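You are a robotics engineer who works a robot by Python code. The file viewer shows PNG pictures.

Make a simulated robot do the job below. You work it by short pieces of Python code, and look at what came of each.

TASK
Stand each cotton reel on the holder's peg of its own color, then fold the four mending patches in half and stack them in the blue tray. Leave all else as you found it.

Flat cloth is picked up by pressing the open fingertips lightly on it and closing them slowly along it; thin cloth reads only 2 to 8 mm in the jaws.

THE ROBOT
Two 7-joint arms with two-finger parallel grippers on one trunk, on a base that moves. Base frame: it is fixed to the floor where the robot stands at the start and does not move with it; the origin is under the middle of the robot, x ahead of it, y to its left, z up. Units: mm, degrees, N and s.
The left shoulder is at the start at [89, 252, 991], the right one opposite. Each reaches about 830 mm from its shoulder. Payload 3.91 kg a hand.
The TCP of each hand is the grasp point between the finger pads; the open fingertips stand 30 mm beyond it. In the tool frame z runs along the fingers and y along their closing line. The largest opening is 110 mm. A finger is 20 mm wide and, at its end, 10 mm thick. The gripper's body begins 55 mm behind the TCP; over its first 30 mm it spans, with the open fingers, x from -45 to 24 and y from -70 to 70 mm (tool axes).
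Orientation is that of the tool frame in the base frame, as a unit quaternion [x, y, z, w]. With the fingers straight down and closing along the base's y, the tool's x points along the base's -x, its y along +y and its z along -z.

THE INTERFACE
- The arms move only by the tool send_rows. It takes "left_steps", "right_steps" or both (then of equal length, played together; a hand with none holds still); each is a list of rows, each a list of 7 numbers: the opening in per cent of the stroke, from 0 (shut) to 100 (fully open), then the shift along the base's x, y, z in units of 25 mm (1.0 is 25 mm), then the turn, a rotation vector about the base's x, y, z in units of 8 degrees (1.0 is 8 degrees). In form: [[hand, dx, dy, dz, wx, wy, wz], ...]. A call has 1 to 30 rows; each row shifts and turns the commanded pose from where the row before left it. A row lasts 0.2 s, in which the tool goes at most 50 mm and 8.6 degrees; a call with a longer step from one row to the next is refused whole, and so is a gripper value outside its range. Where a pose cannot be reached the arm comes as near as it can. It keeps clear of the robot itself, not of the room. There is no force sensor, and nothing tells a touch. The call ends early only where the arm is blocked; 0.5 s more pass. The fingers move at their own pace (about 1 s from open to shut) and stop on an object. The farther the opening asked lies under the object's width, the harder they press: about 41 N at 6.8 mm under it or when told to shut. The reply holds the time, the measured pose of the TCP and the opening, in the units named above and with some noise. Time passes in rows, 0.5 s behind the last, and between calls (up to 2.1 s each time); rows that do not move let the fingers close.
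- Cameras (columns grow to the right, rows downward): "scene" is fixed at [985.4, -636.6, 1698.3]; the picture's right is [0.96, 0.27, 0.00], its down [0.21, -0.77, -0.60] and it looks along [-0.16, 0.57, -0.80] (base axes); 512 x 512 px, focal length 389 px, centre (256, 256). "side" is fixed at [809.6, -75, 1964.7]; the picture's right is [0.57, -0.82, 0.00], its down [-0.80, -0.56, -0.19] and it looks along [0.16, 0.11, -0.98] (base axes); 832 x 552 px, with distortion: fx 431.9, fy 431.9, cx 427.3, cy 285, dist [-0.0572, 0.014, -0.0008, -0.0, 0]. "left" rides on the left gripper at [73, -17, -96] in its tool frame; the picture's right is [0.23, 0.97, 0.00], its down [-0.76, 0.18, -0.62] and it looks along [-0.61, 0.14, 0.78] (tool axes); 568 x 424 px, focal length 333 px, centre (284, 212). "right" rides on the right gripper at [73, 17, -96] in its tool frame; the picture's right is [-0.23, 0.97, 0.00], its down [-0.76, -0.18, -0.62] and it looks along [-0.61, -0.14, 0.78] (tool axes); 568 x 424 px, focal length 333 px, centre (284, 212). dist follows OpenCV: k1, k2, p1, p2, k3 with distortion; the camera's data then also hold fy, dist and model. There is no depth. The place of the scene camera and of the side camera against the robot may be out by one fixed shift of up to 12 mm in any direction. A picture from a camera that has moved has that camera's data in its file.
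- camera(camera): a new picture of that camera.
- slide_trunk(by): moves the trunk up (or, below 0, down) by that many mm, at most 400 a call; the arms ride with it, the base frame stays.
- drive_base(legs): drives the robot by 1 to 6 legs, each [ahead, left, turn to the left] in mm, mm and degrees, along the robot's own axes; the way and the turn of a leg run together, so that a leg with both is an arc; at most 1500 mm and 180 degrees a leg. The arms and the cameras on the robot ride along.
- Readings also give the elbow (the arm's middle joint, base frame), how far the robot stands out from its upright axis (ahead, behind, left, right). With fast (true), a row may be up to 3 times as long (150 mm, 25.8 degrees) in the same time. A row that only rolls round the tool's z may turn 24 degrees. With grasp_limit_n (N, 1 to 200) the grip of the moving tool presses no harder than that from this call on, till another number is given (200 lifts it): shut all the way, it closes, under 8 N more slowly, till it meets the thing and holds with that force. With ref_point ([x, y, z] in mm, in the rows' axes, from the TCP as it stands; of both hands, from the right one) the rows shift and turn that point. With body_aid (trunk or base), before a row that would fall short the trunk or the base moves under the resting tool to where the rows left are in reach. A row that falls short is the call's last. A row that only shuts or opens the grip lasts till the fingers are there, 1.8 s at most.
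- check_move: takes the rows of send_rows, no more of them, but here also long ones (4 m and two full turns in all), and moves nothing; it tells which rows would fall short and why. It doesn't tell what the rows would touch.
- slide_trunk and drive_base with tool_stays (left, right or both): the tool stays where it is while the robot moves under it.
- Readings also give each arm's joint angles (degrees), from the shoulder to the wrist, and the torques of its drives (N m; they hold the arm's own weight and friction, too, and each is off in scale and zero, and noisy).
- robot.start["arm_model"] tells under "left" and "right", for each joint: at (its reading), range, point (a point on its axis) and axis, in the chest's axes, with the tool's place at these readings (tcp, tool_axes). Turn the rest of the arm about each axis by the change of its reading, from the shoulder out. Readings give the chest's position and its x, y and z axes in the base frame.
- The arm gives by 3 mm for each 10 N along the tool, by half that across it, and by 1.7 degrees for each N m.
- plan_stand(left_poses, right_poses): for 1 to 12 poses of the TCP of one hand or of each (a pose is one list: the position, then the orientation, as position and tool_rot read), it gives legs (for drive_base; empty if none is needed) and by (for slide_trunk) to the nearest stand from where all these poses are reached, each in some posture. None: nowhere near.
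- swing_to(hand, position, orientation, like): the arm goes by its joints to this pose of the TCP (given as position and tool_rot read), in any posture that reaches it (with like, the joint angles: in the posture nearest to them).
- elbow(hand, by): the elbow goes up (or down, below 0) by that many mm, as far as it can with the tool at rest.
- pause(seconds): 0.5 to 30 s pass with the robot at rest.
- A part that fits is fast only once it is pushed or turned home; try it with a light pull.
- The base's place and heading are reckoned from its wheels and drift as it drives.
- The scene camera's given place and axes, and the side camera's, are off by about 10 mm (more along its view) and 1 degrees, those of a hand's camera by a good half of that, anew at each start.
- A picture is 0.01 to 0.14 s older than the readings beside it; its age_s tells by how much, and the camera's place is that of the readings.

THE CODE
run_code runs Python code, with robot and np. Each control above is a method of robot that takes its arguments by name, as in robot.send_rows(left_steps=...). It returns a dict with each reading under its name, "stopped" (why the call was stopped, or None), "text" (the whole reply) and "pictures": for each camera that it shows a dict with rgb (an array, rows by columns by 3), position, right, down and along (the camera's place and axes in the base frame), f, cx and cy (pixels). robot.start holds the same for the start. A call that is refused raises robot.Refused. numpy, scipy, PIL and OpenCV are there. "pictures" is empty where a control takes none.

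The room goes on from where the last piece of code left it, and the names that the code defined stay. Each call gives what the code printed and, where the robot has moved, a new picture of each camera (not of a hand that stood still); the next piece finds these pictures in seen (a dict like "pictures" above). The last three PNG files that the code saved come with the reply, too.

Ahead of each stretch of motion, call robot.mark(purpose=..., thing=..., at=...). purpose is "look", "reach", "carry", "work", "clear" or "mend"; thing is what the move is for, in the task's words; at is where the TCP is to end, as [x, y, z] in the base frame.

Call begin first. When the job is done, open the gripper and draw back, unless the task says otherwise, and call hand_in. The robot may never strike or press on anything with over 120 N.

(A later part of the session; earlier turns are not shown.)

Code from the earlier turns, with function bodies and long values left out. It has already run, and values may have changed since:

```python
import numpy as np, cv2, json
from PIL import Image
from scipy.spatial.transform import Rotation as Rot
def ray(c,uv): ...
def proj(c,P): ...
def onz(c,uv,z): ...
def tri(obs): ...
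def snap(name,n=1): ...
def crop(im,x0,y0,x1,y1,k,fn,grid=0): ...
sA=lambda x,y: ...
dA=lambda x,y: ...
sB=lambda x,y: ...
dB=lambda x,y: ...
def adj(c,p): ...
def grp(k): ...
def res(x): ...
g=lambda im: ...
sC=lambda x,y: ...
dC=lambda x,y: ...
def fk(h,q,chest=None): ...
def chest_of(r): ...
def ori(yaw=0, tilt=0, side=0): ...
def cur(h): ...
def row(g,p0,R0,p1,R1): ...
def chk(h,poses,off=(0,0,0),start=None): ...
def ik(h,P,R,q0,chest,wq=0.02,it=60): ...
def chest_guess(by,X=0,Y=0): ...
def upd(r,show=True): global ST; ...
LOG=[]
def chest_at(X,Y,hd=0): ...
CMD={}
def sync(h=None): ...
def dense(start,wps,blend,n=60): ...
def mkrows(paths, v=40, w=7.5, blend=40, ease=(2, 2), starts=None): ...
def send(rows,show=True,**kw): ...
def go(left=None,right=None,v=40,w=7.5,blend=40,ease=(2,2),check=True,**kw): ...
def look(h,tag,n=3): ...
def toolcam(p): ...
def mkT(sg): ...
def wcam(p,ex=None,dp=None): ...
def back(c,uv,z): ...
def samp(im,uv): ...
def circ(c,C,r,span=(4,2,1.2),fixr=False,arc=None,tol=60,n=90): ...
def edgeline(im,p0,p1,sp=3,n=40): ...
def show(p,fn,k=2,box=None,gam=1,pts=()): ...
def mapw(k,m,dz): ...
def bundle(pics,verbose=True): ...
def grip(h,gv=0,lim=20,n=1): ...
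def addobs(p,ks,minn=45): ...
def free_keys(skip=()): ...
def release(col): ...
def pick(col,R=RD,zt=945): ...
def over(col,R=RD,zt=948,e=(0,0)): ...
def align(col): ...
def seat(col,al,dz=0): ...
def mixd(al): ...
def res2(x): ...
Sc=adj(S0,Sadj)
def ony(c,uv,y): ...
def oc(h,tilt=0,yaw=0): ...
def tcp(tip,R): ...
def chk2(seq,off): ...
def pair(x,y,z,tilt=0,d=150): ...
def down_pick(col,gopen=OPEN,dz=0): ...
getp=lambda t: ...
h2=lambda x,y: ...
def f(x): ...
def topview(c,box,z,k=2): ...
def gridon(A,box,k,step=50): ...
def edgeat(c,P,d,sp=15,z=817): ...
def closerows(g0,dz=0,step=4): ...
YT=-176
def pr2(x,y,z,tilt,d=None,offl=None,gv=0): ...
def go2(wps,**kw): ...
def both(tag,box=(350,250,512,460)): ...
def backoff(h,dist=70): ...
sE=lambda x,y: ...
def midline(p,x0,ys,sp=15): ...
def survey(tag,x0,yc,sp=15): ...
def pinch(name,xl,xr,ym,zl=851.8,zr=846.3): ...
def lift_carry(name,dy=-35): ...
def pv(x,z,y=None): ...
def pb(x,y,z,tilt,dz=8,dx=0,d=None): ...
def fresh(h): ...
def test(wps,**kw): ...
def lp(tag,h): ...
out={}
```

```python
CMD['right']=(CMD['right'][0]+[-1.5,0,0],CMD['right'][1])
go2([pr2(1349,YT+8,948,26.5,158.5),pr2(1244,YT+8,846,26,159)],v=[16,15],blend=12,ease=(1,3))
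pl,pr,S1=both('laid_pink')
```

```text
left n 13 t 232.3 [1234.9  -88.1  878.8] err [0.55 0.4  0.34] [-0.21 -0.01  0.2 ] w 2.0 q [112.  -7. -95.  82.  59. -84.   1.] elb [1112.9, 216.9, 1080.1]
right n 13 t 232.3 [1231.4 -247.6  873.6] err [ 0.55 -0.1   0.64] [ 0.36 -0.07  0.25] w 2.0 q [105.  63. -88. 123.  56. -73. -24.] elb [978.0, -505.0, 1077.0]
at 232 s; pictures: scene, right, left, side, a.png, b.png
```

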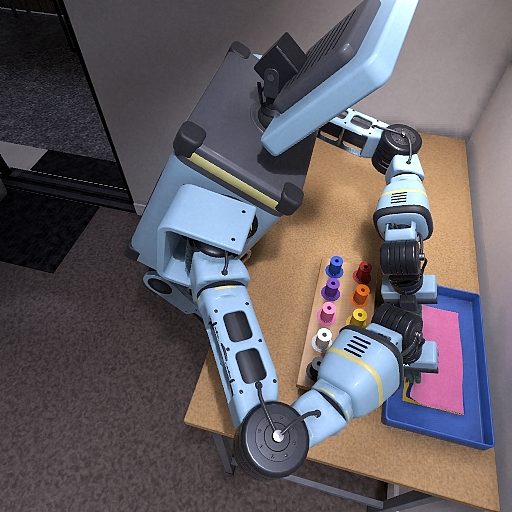

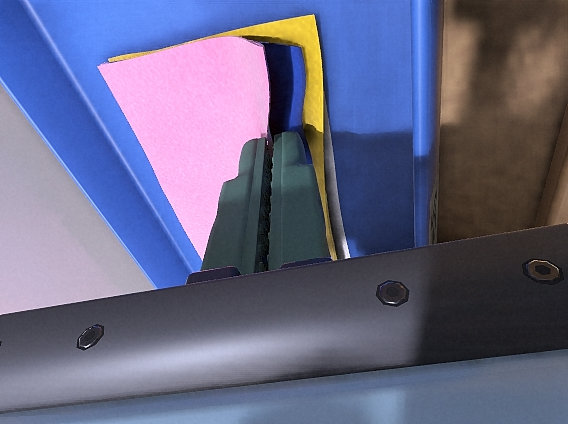

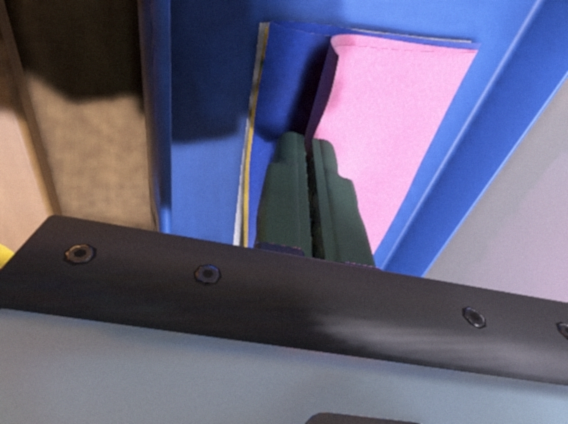

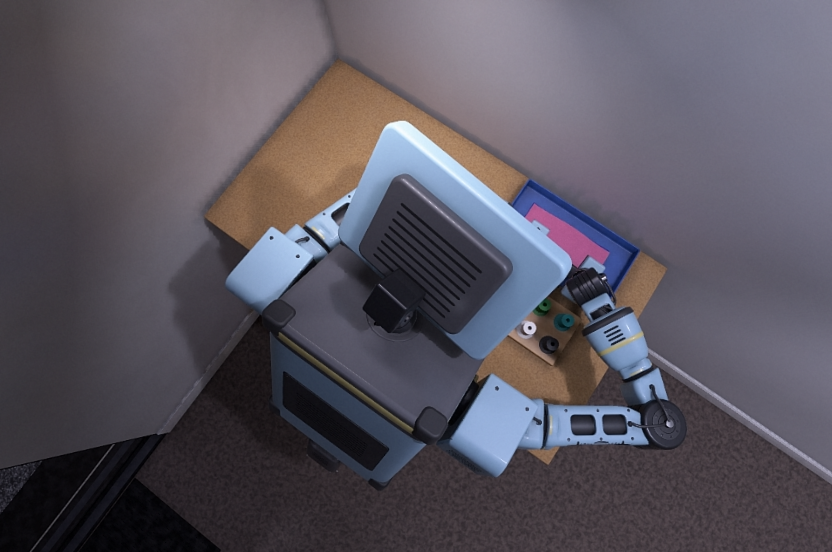

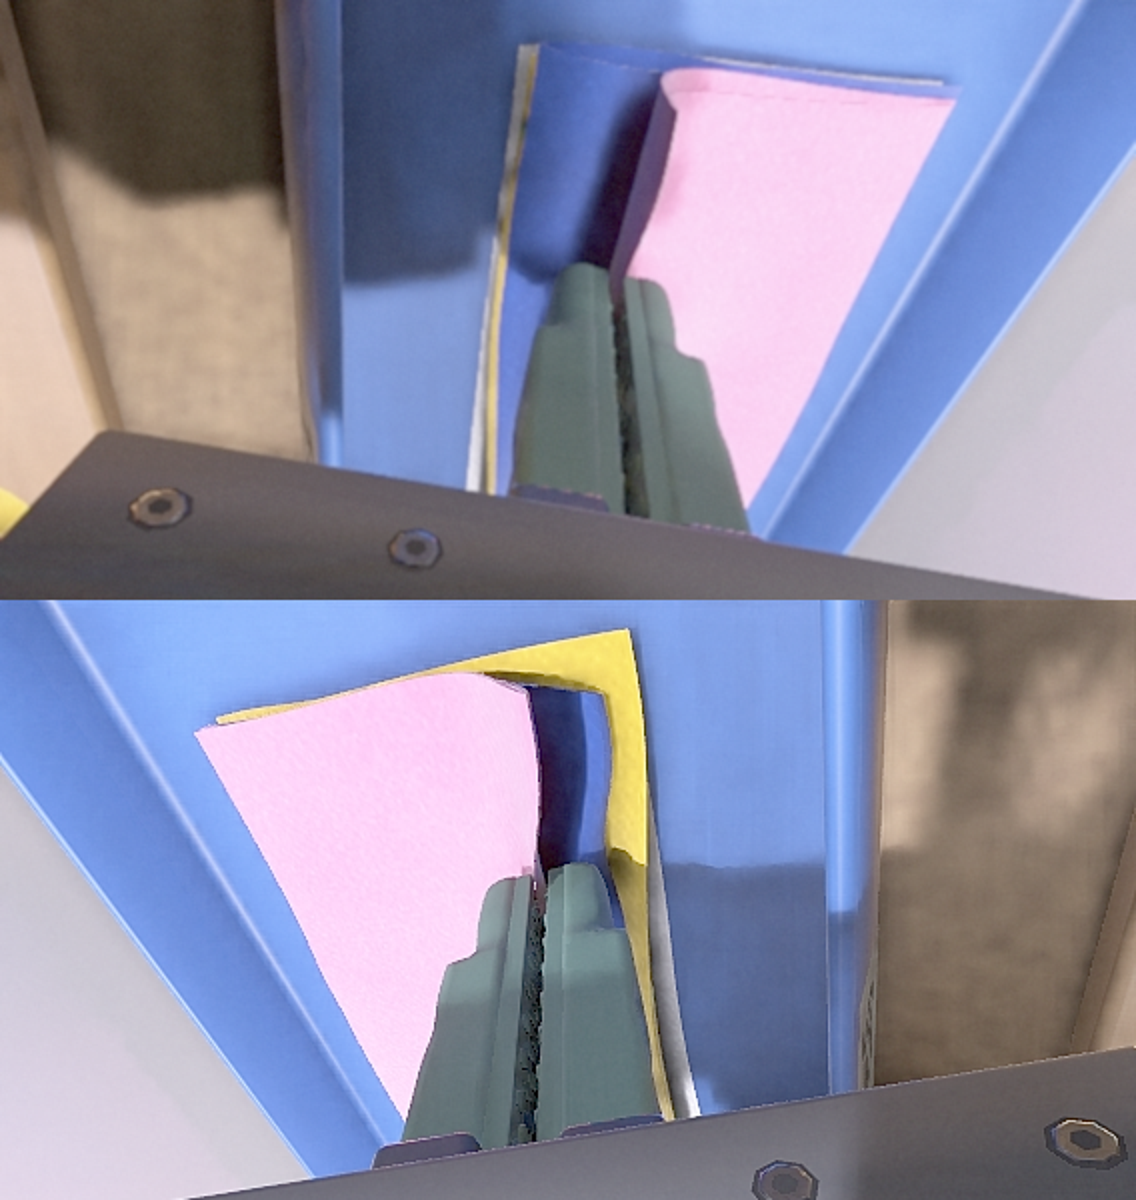

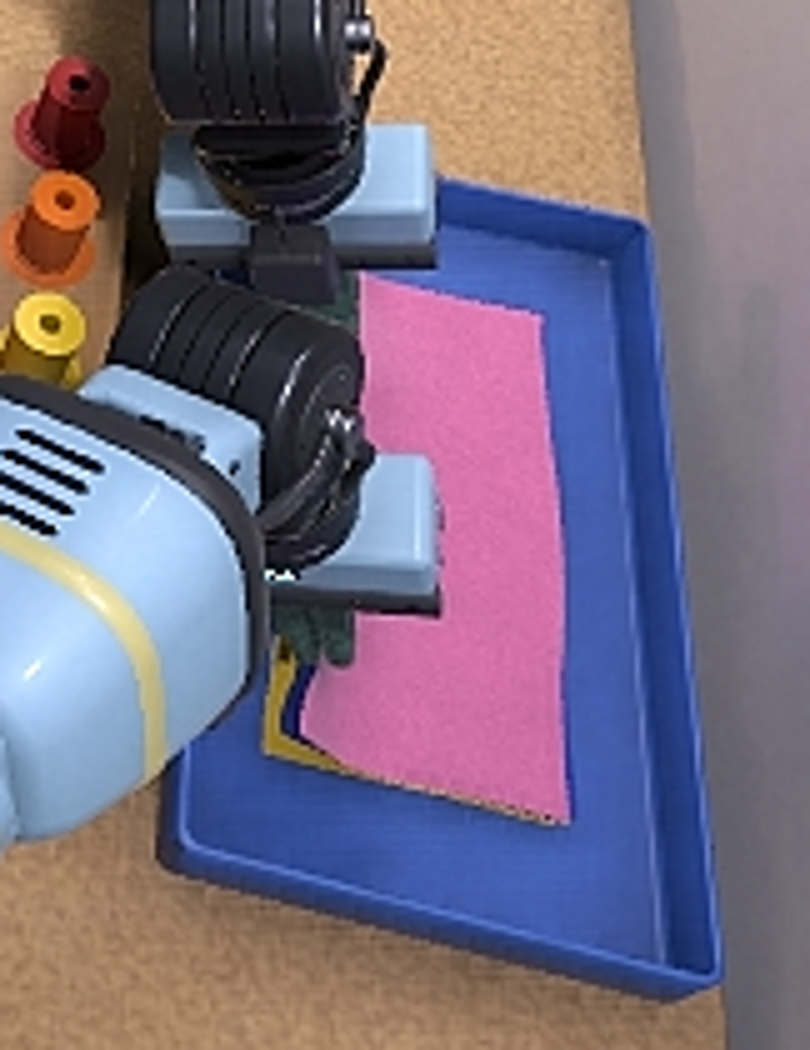

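```python
robot.mark(purpose='clear',thing='pink mending patch',at=[1170,-300,1020])
send({h:[[24,0,0,2.5/25,0,0,0],[24,0,0,0,0,0,0]] for h in('left','right')})
pl,pr,S1=both('open_pink')
```

```text
left n 2 t 232.9 [1234.6  -88.2  880.8] err [ 0.25  0.3  -0.16] [-0.21 -0.01  0.2 ] w 25.8 q [113.  -7. -95.  82.  59. -85.   1.] elb [1112.9, 216.9, 1080.9]
right n 2 t 232.9 [1231.1 -247.5  875.7] err [0.25 0.   0.24] [-0.13 -0.24  0.22] w 25.8 q [105.  63. -88. 124.  56. -74. -24.] elb [978.8, -503.9, 1077.0]
at 233 s; pictures: scene, right, left, side, a.png, b.png
```

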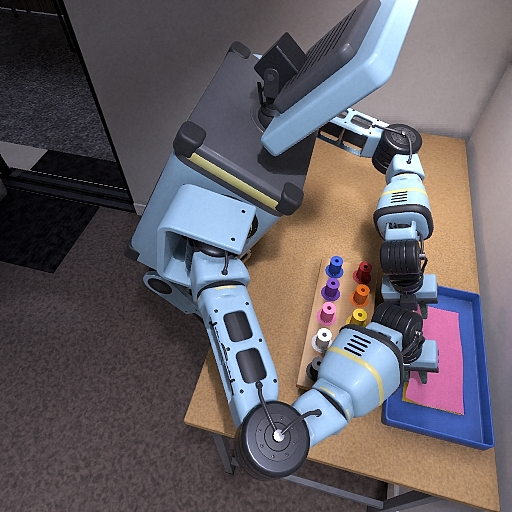

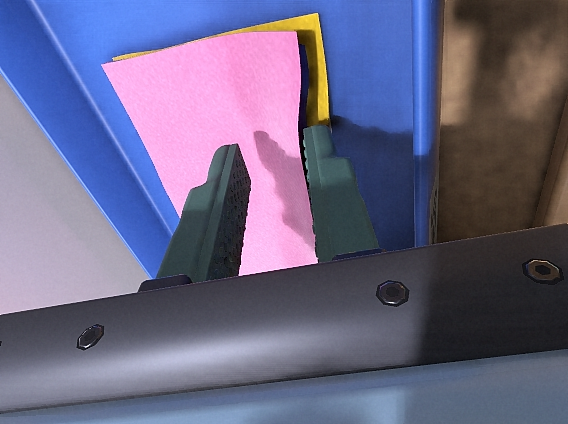

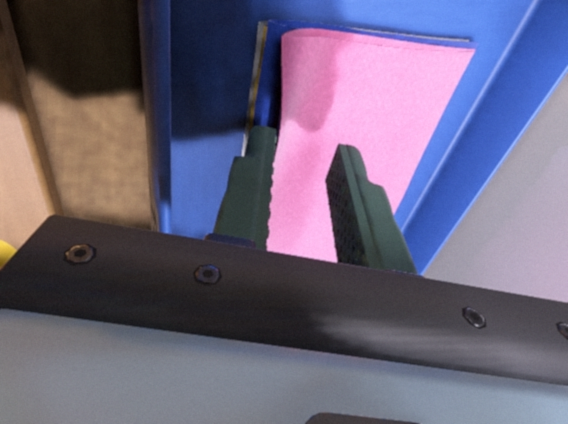

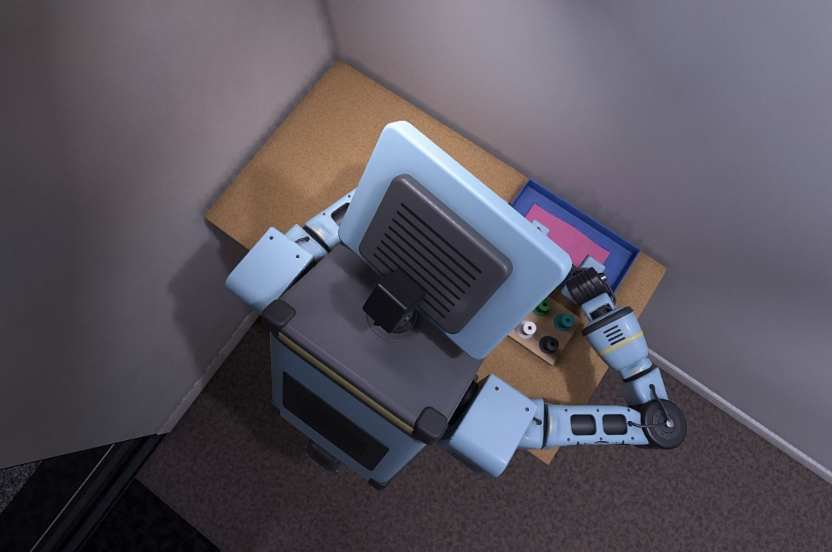

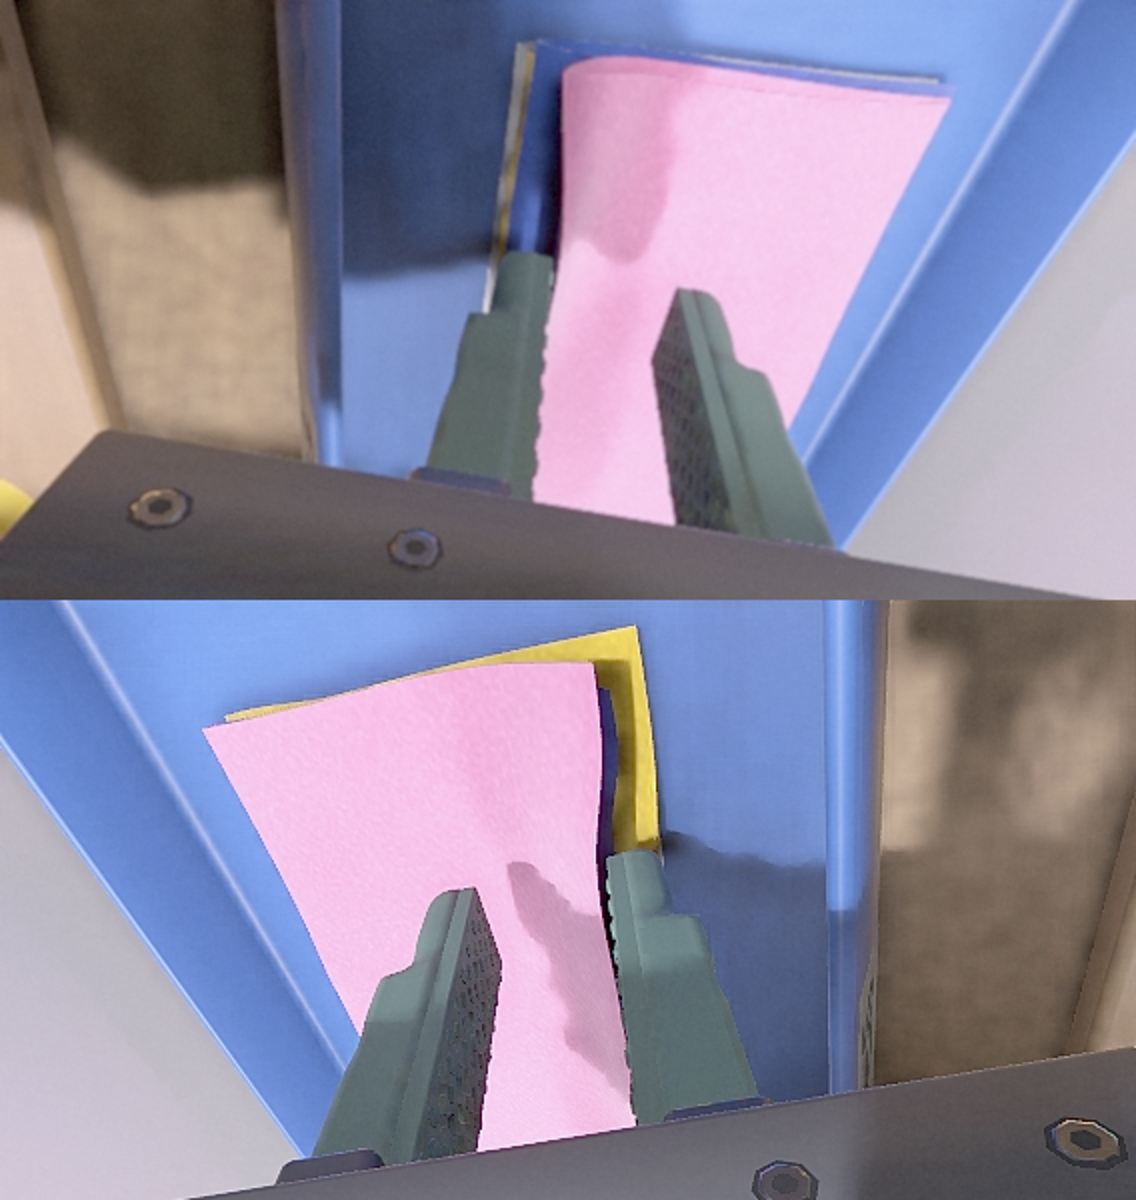

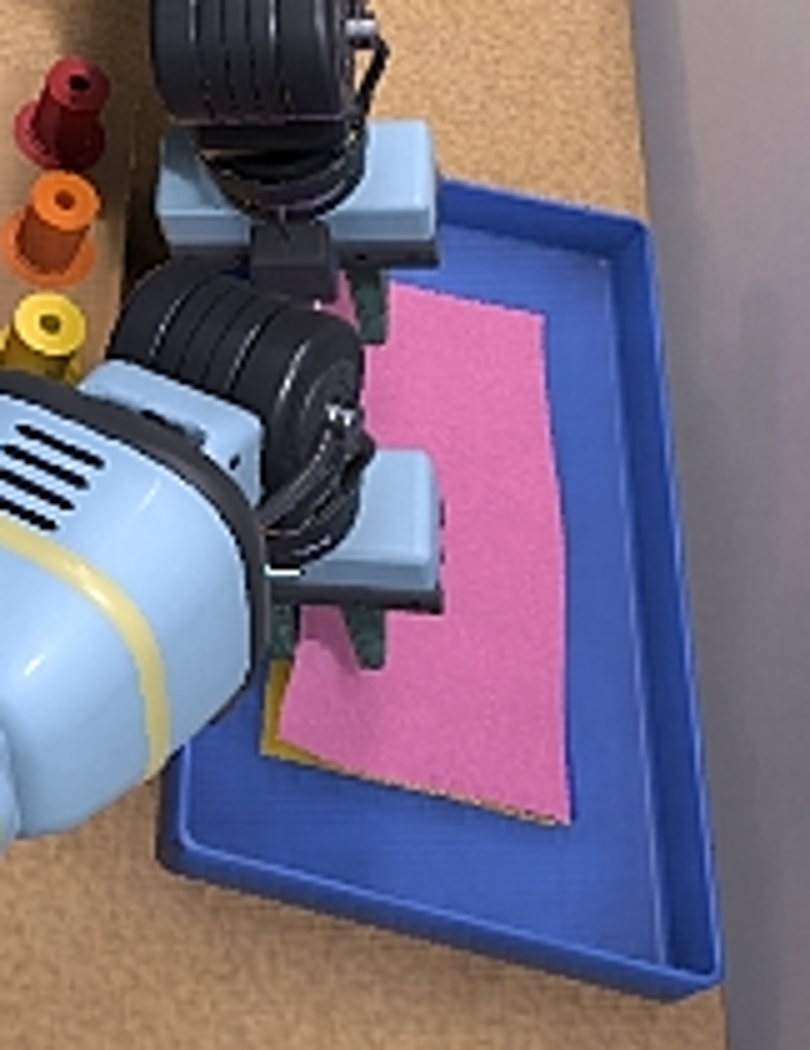

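```python
l1,r1=backoff('left',90),backoff('right',90);RLt,RRt=CMD['left'][1],CMD['right'][1]
robot.mark(purpose='clear',thing='mending patches in the blue tray',at=[1215,-385,1010])
go(left=[(l1,RLt,24),([1190,120,1010],oc('left',8),100)],right=[(r1,RRt,24),([1215,-385,1010],oc('right',8),100)],v=[25,40],blend=30)
pl=look('left','end',4);pr=look('right','end',4)
Image.fromarray(np.vstack([pl['rgb'][:300],pr['rgb'][:300]])).resize((1136,1200),Image.BICUBIC).save('a.png')
S1=snap('scene',5);crop(S1['rgb'],280,240,512,460,5,'b.png')
D1=snap('side',5);crop(g(D1['rgb']),430,160,660,380,5,'c.png')
```

```text
left n 11 t 235.5 [1189.8  120.1 1010.3] err [-0.2  0.1  0.3] [ 0.16 -0.11  0.01] w 109.5 q [ 120.   27.  -77.  110.   88. -101.  -10.] elb [1092.0, 411.9, 1130.7]
right n 11 t 235.5 [1215.7 -385.6 1010. ] err [ 0.7 -0.6  0. ] [ 0.18 -0.11 -0.31] w 109.8 q [118.  74. -75. 107.  90. -97. -55.] elb [928.1, -532.9, 1124.1]
at 235 s; pictures: scene, right, left, side, a.png, b.png, c.png
```

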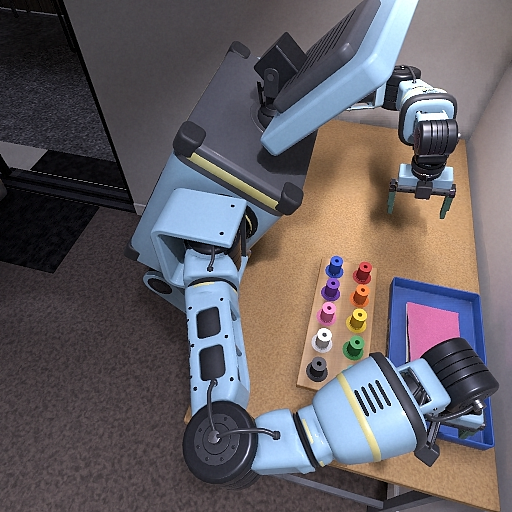

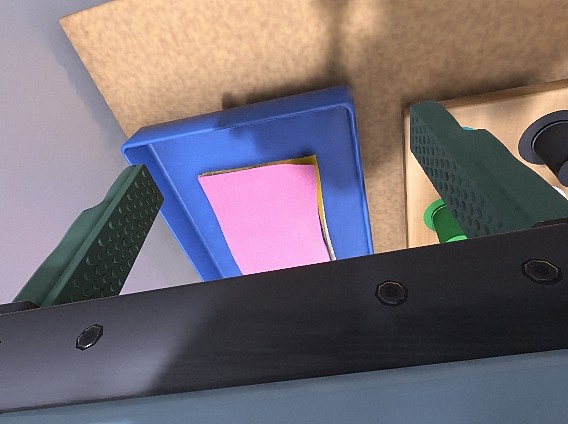

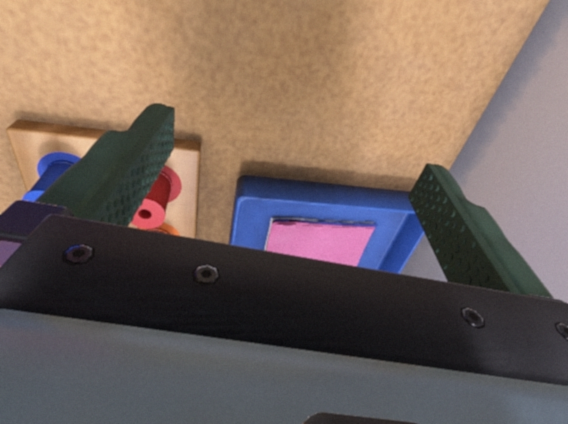

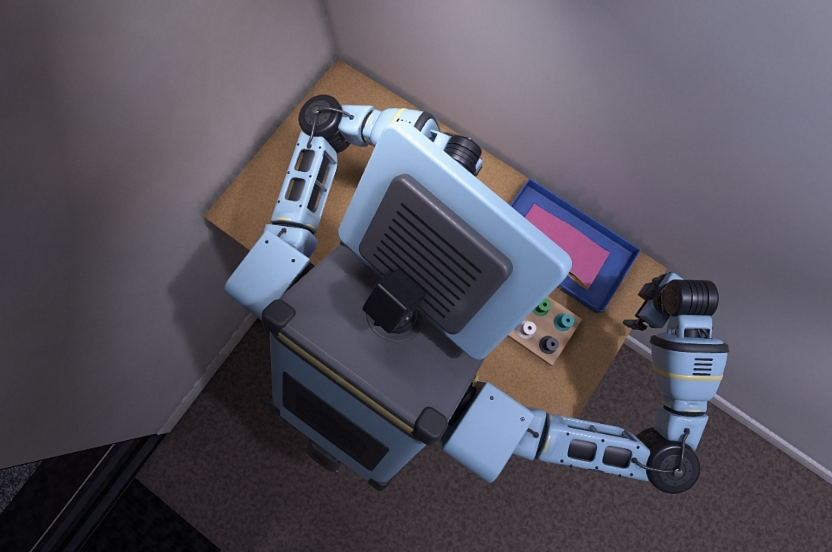

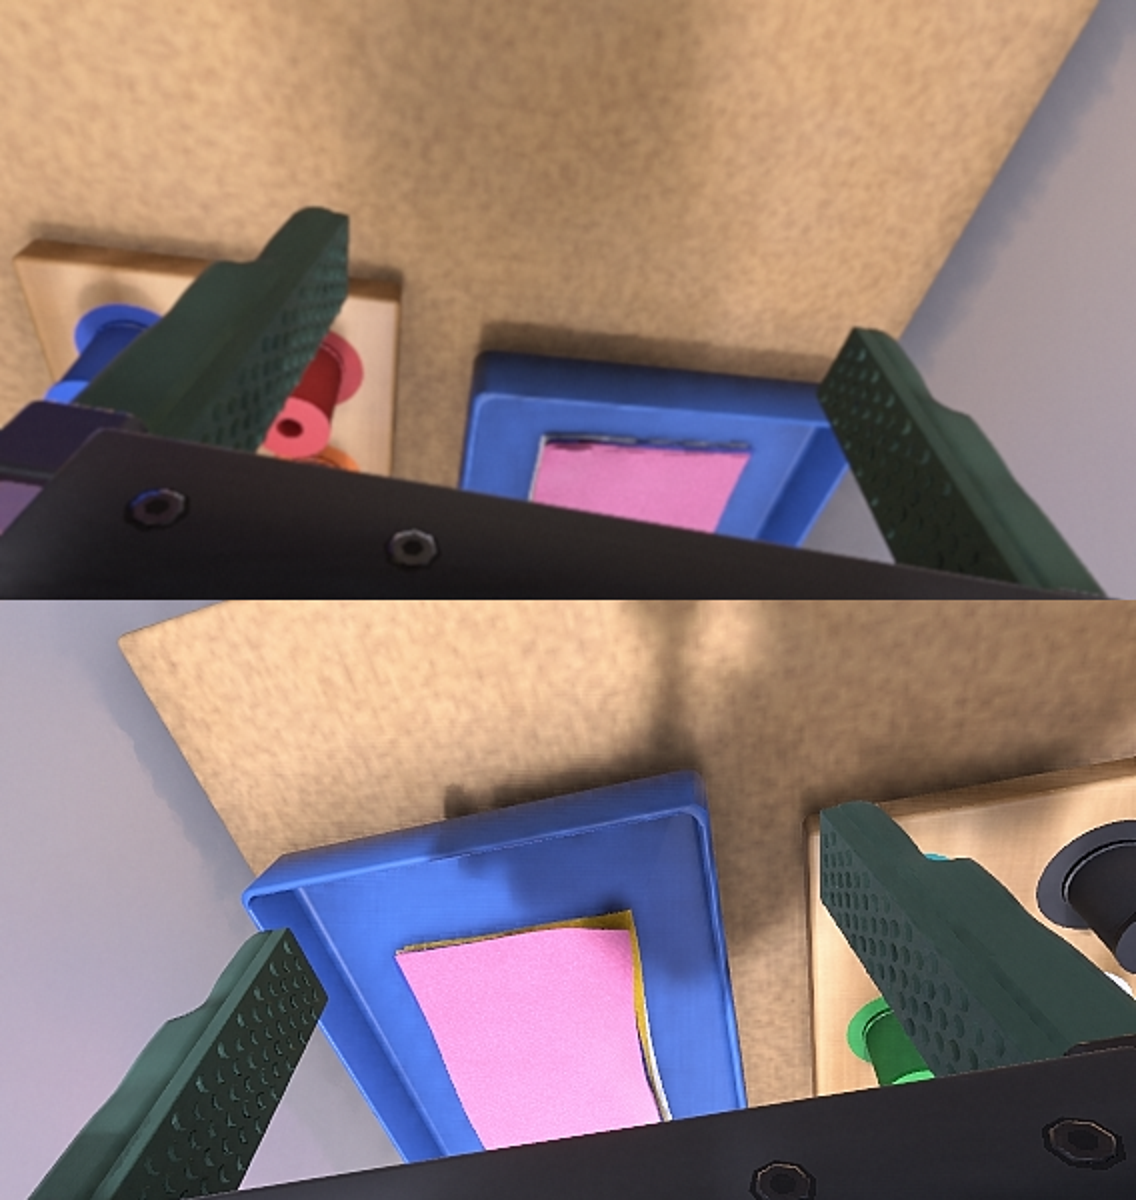

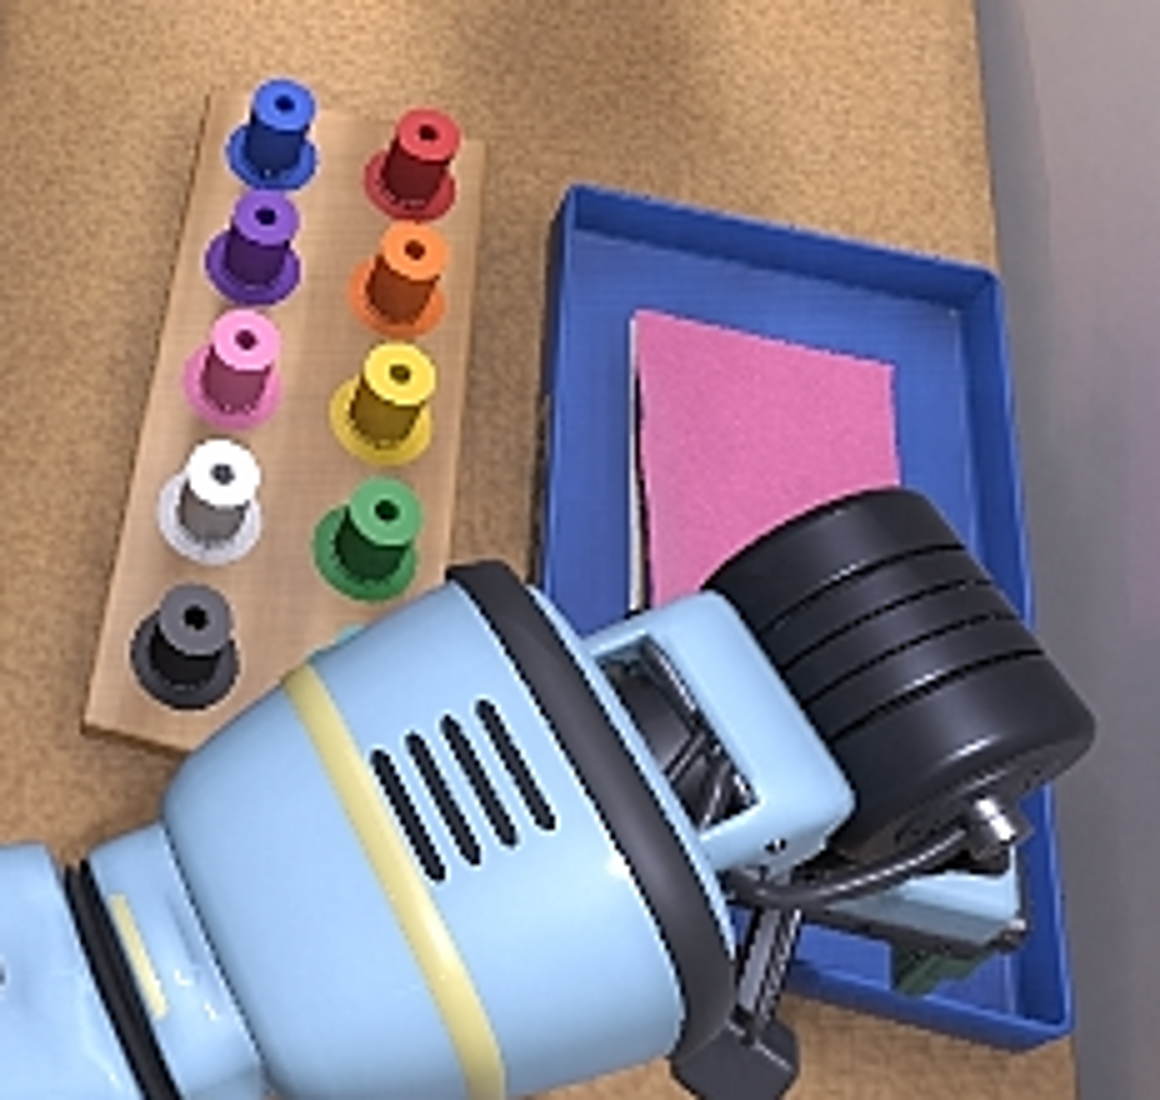

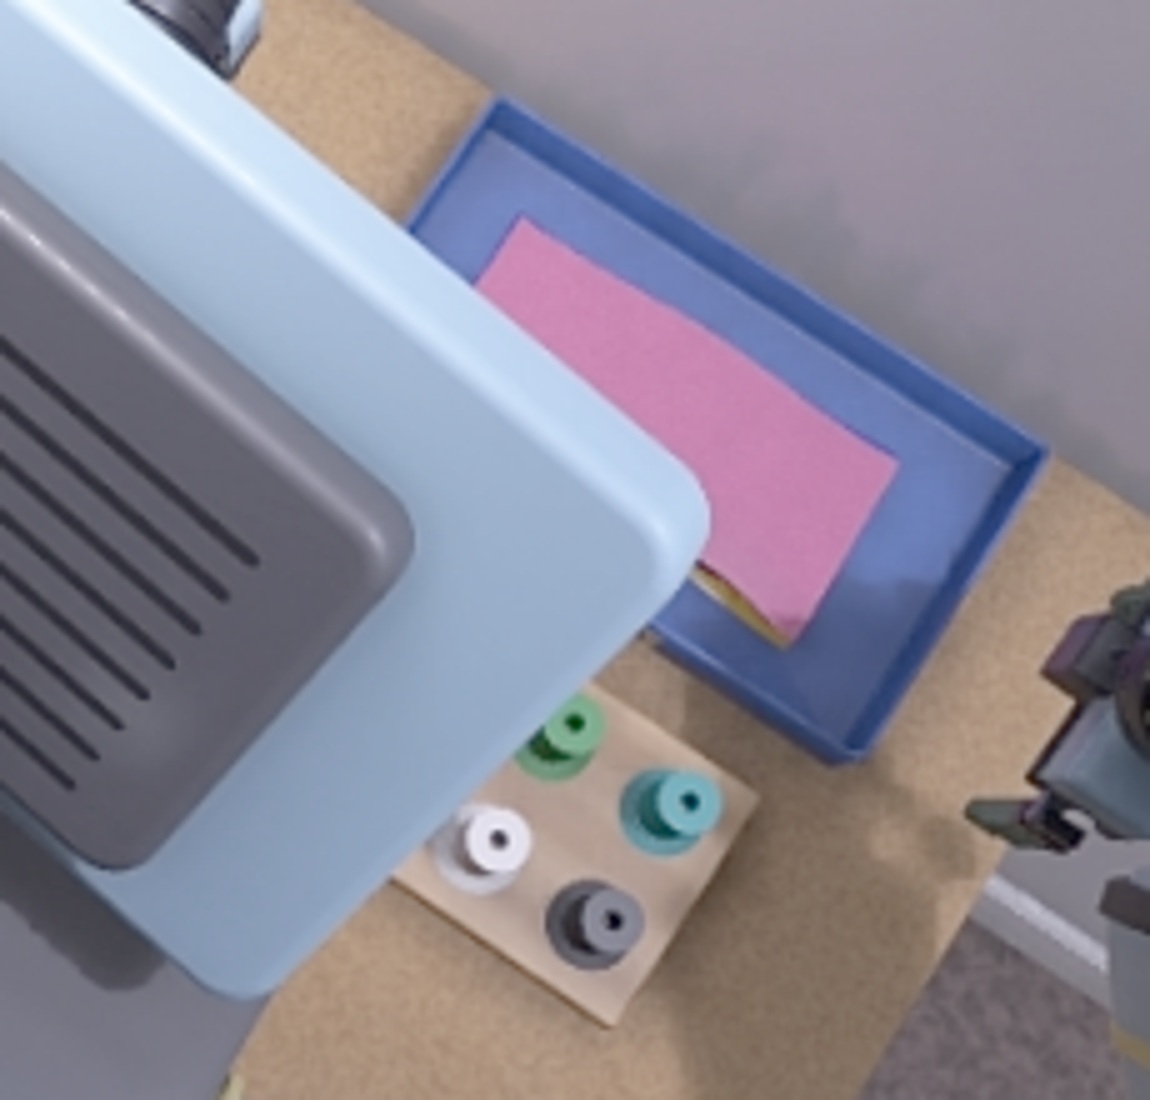

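```python
from PIL import Image
for c in ["scene","side"]:
    r = robot.camera(camera=c)
    im = Image.fromarray(np.asarray(r["pictures"][c]["rgb"]).astype(np.uint8))
    im = im.resize((im.width*2, im.height*2), Image.LANCZOS)
    im.save(f"final_{c}.png")
print(r["text"][:1200])
```

```text
taken
at 235 s; pictures: final_scene.png, final_side.png
```

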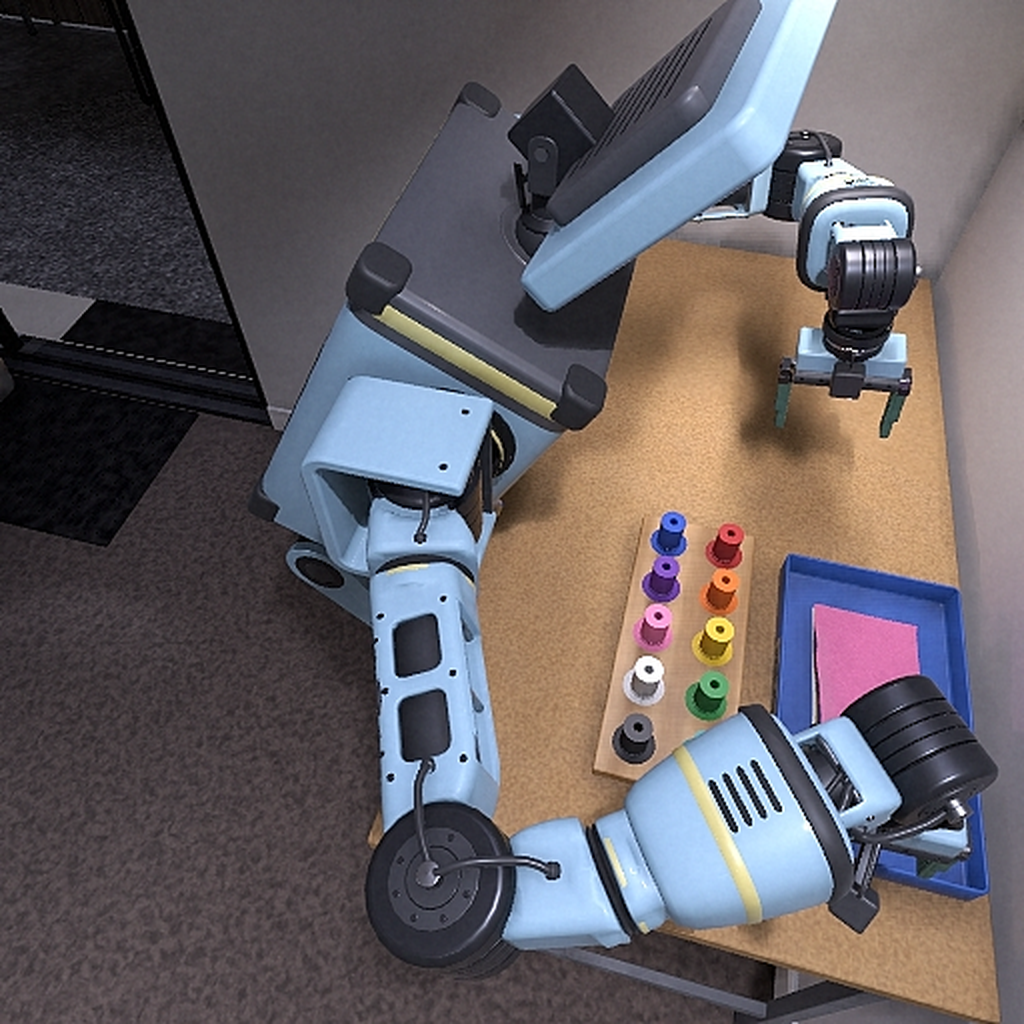

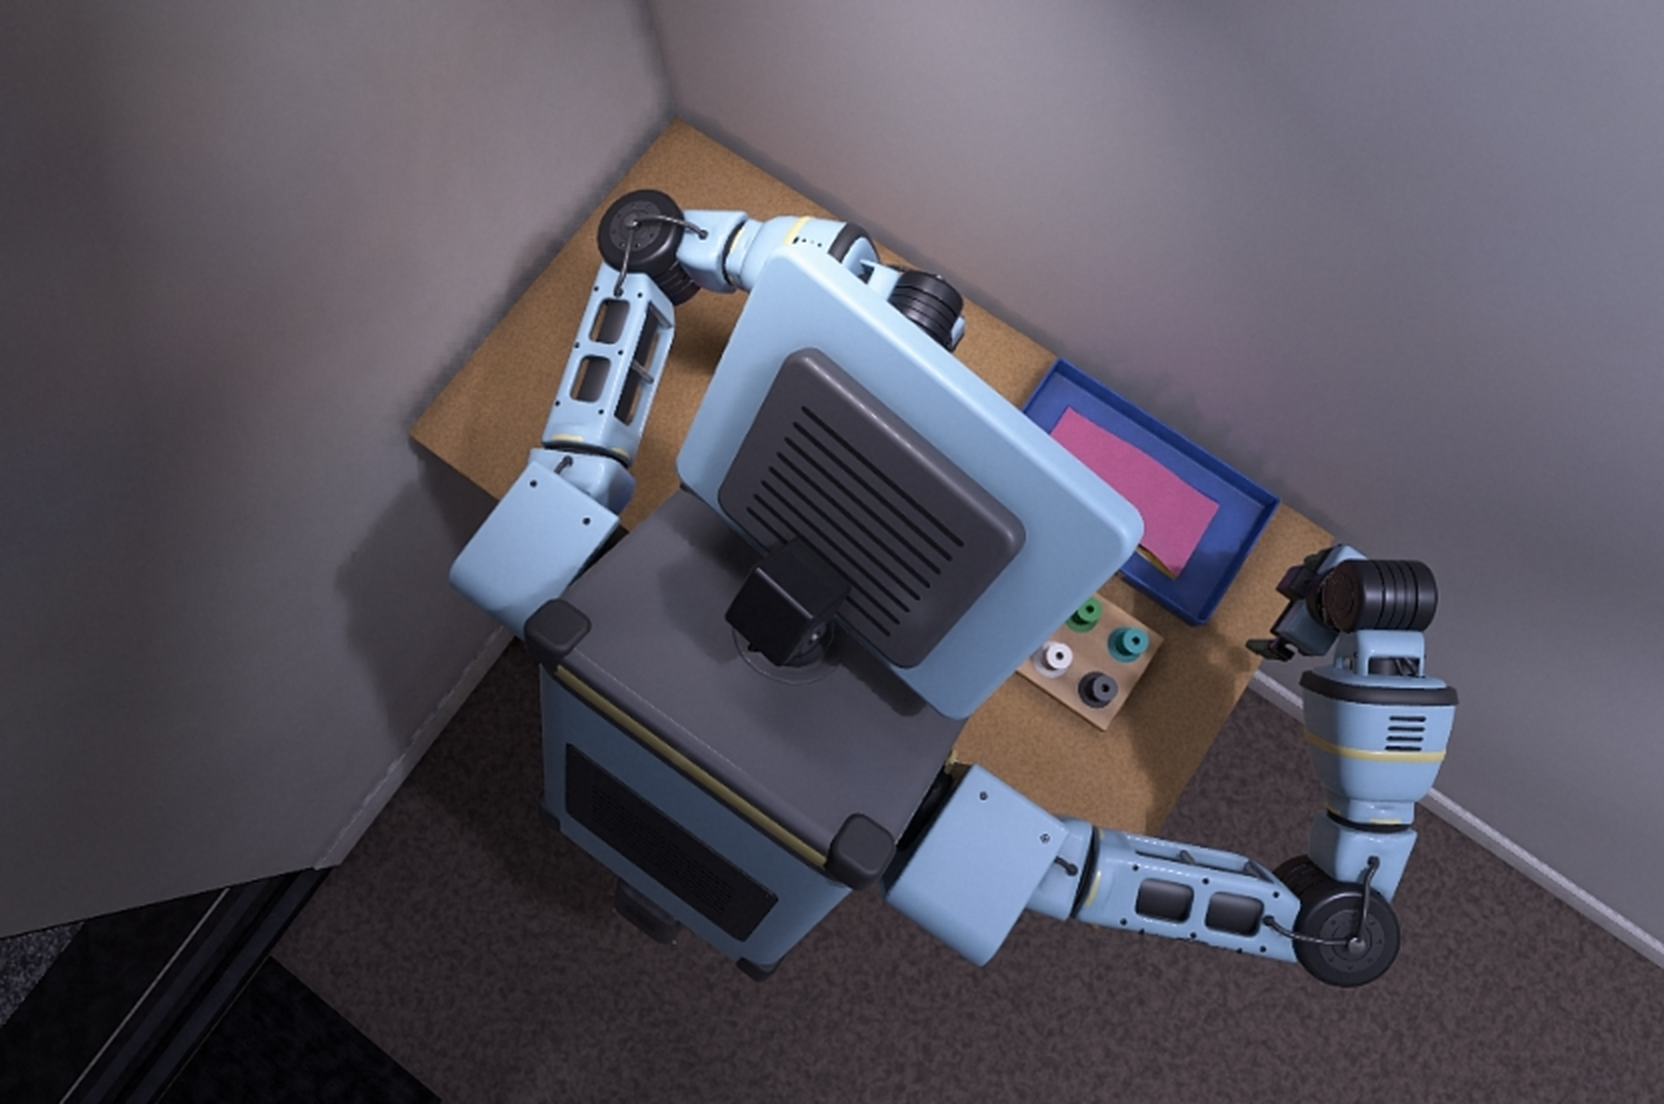

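Request:
hand_in()

```text
Handed in.
```

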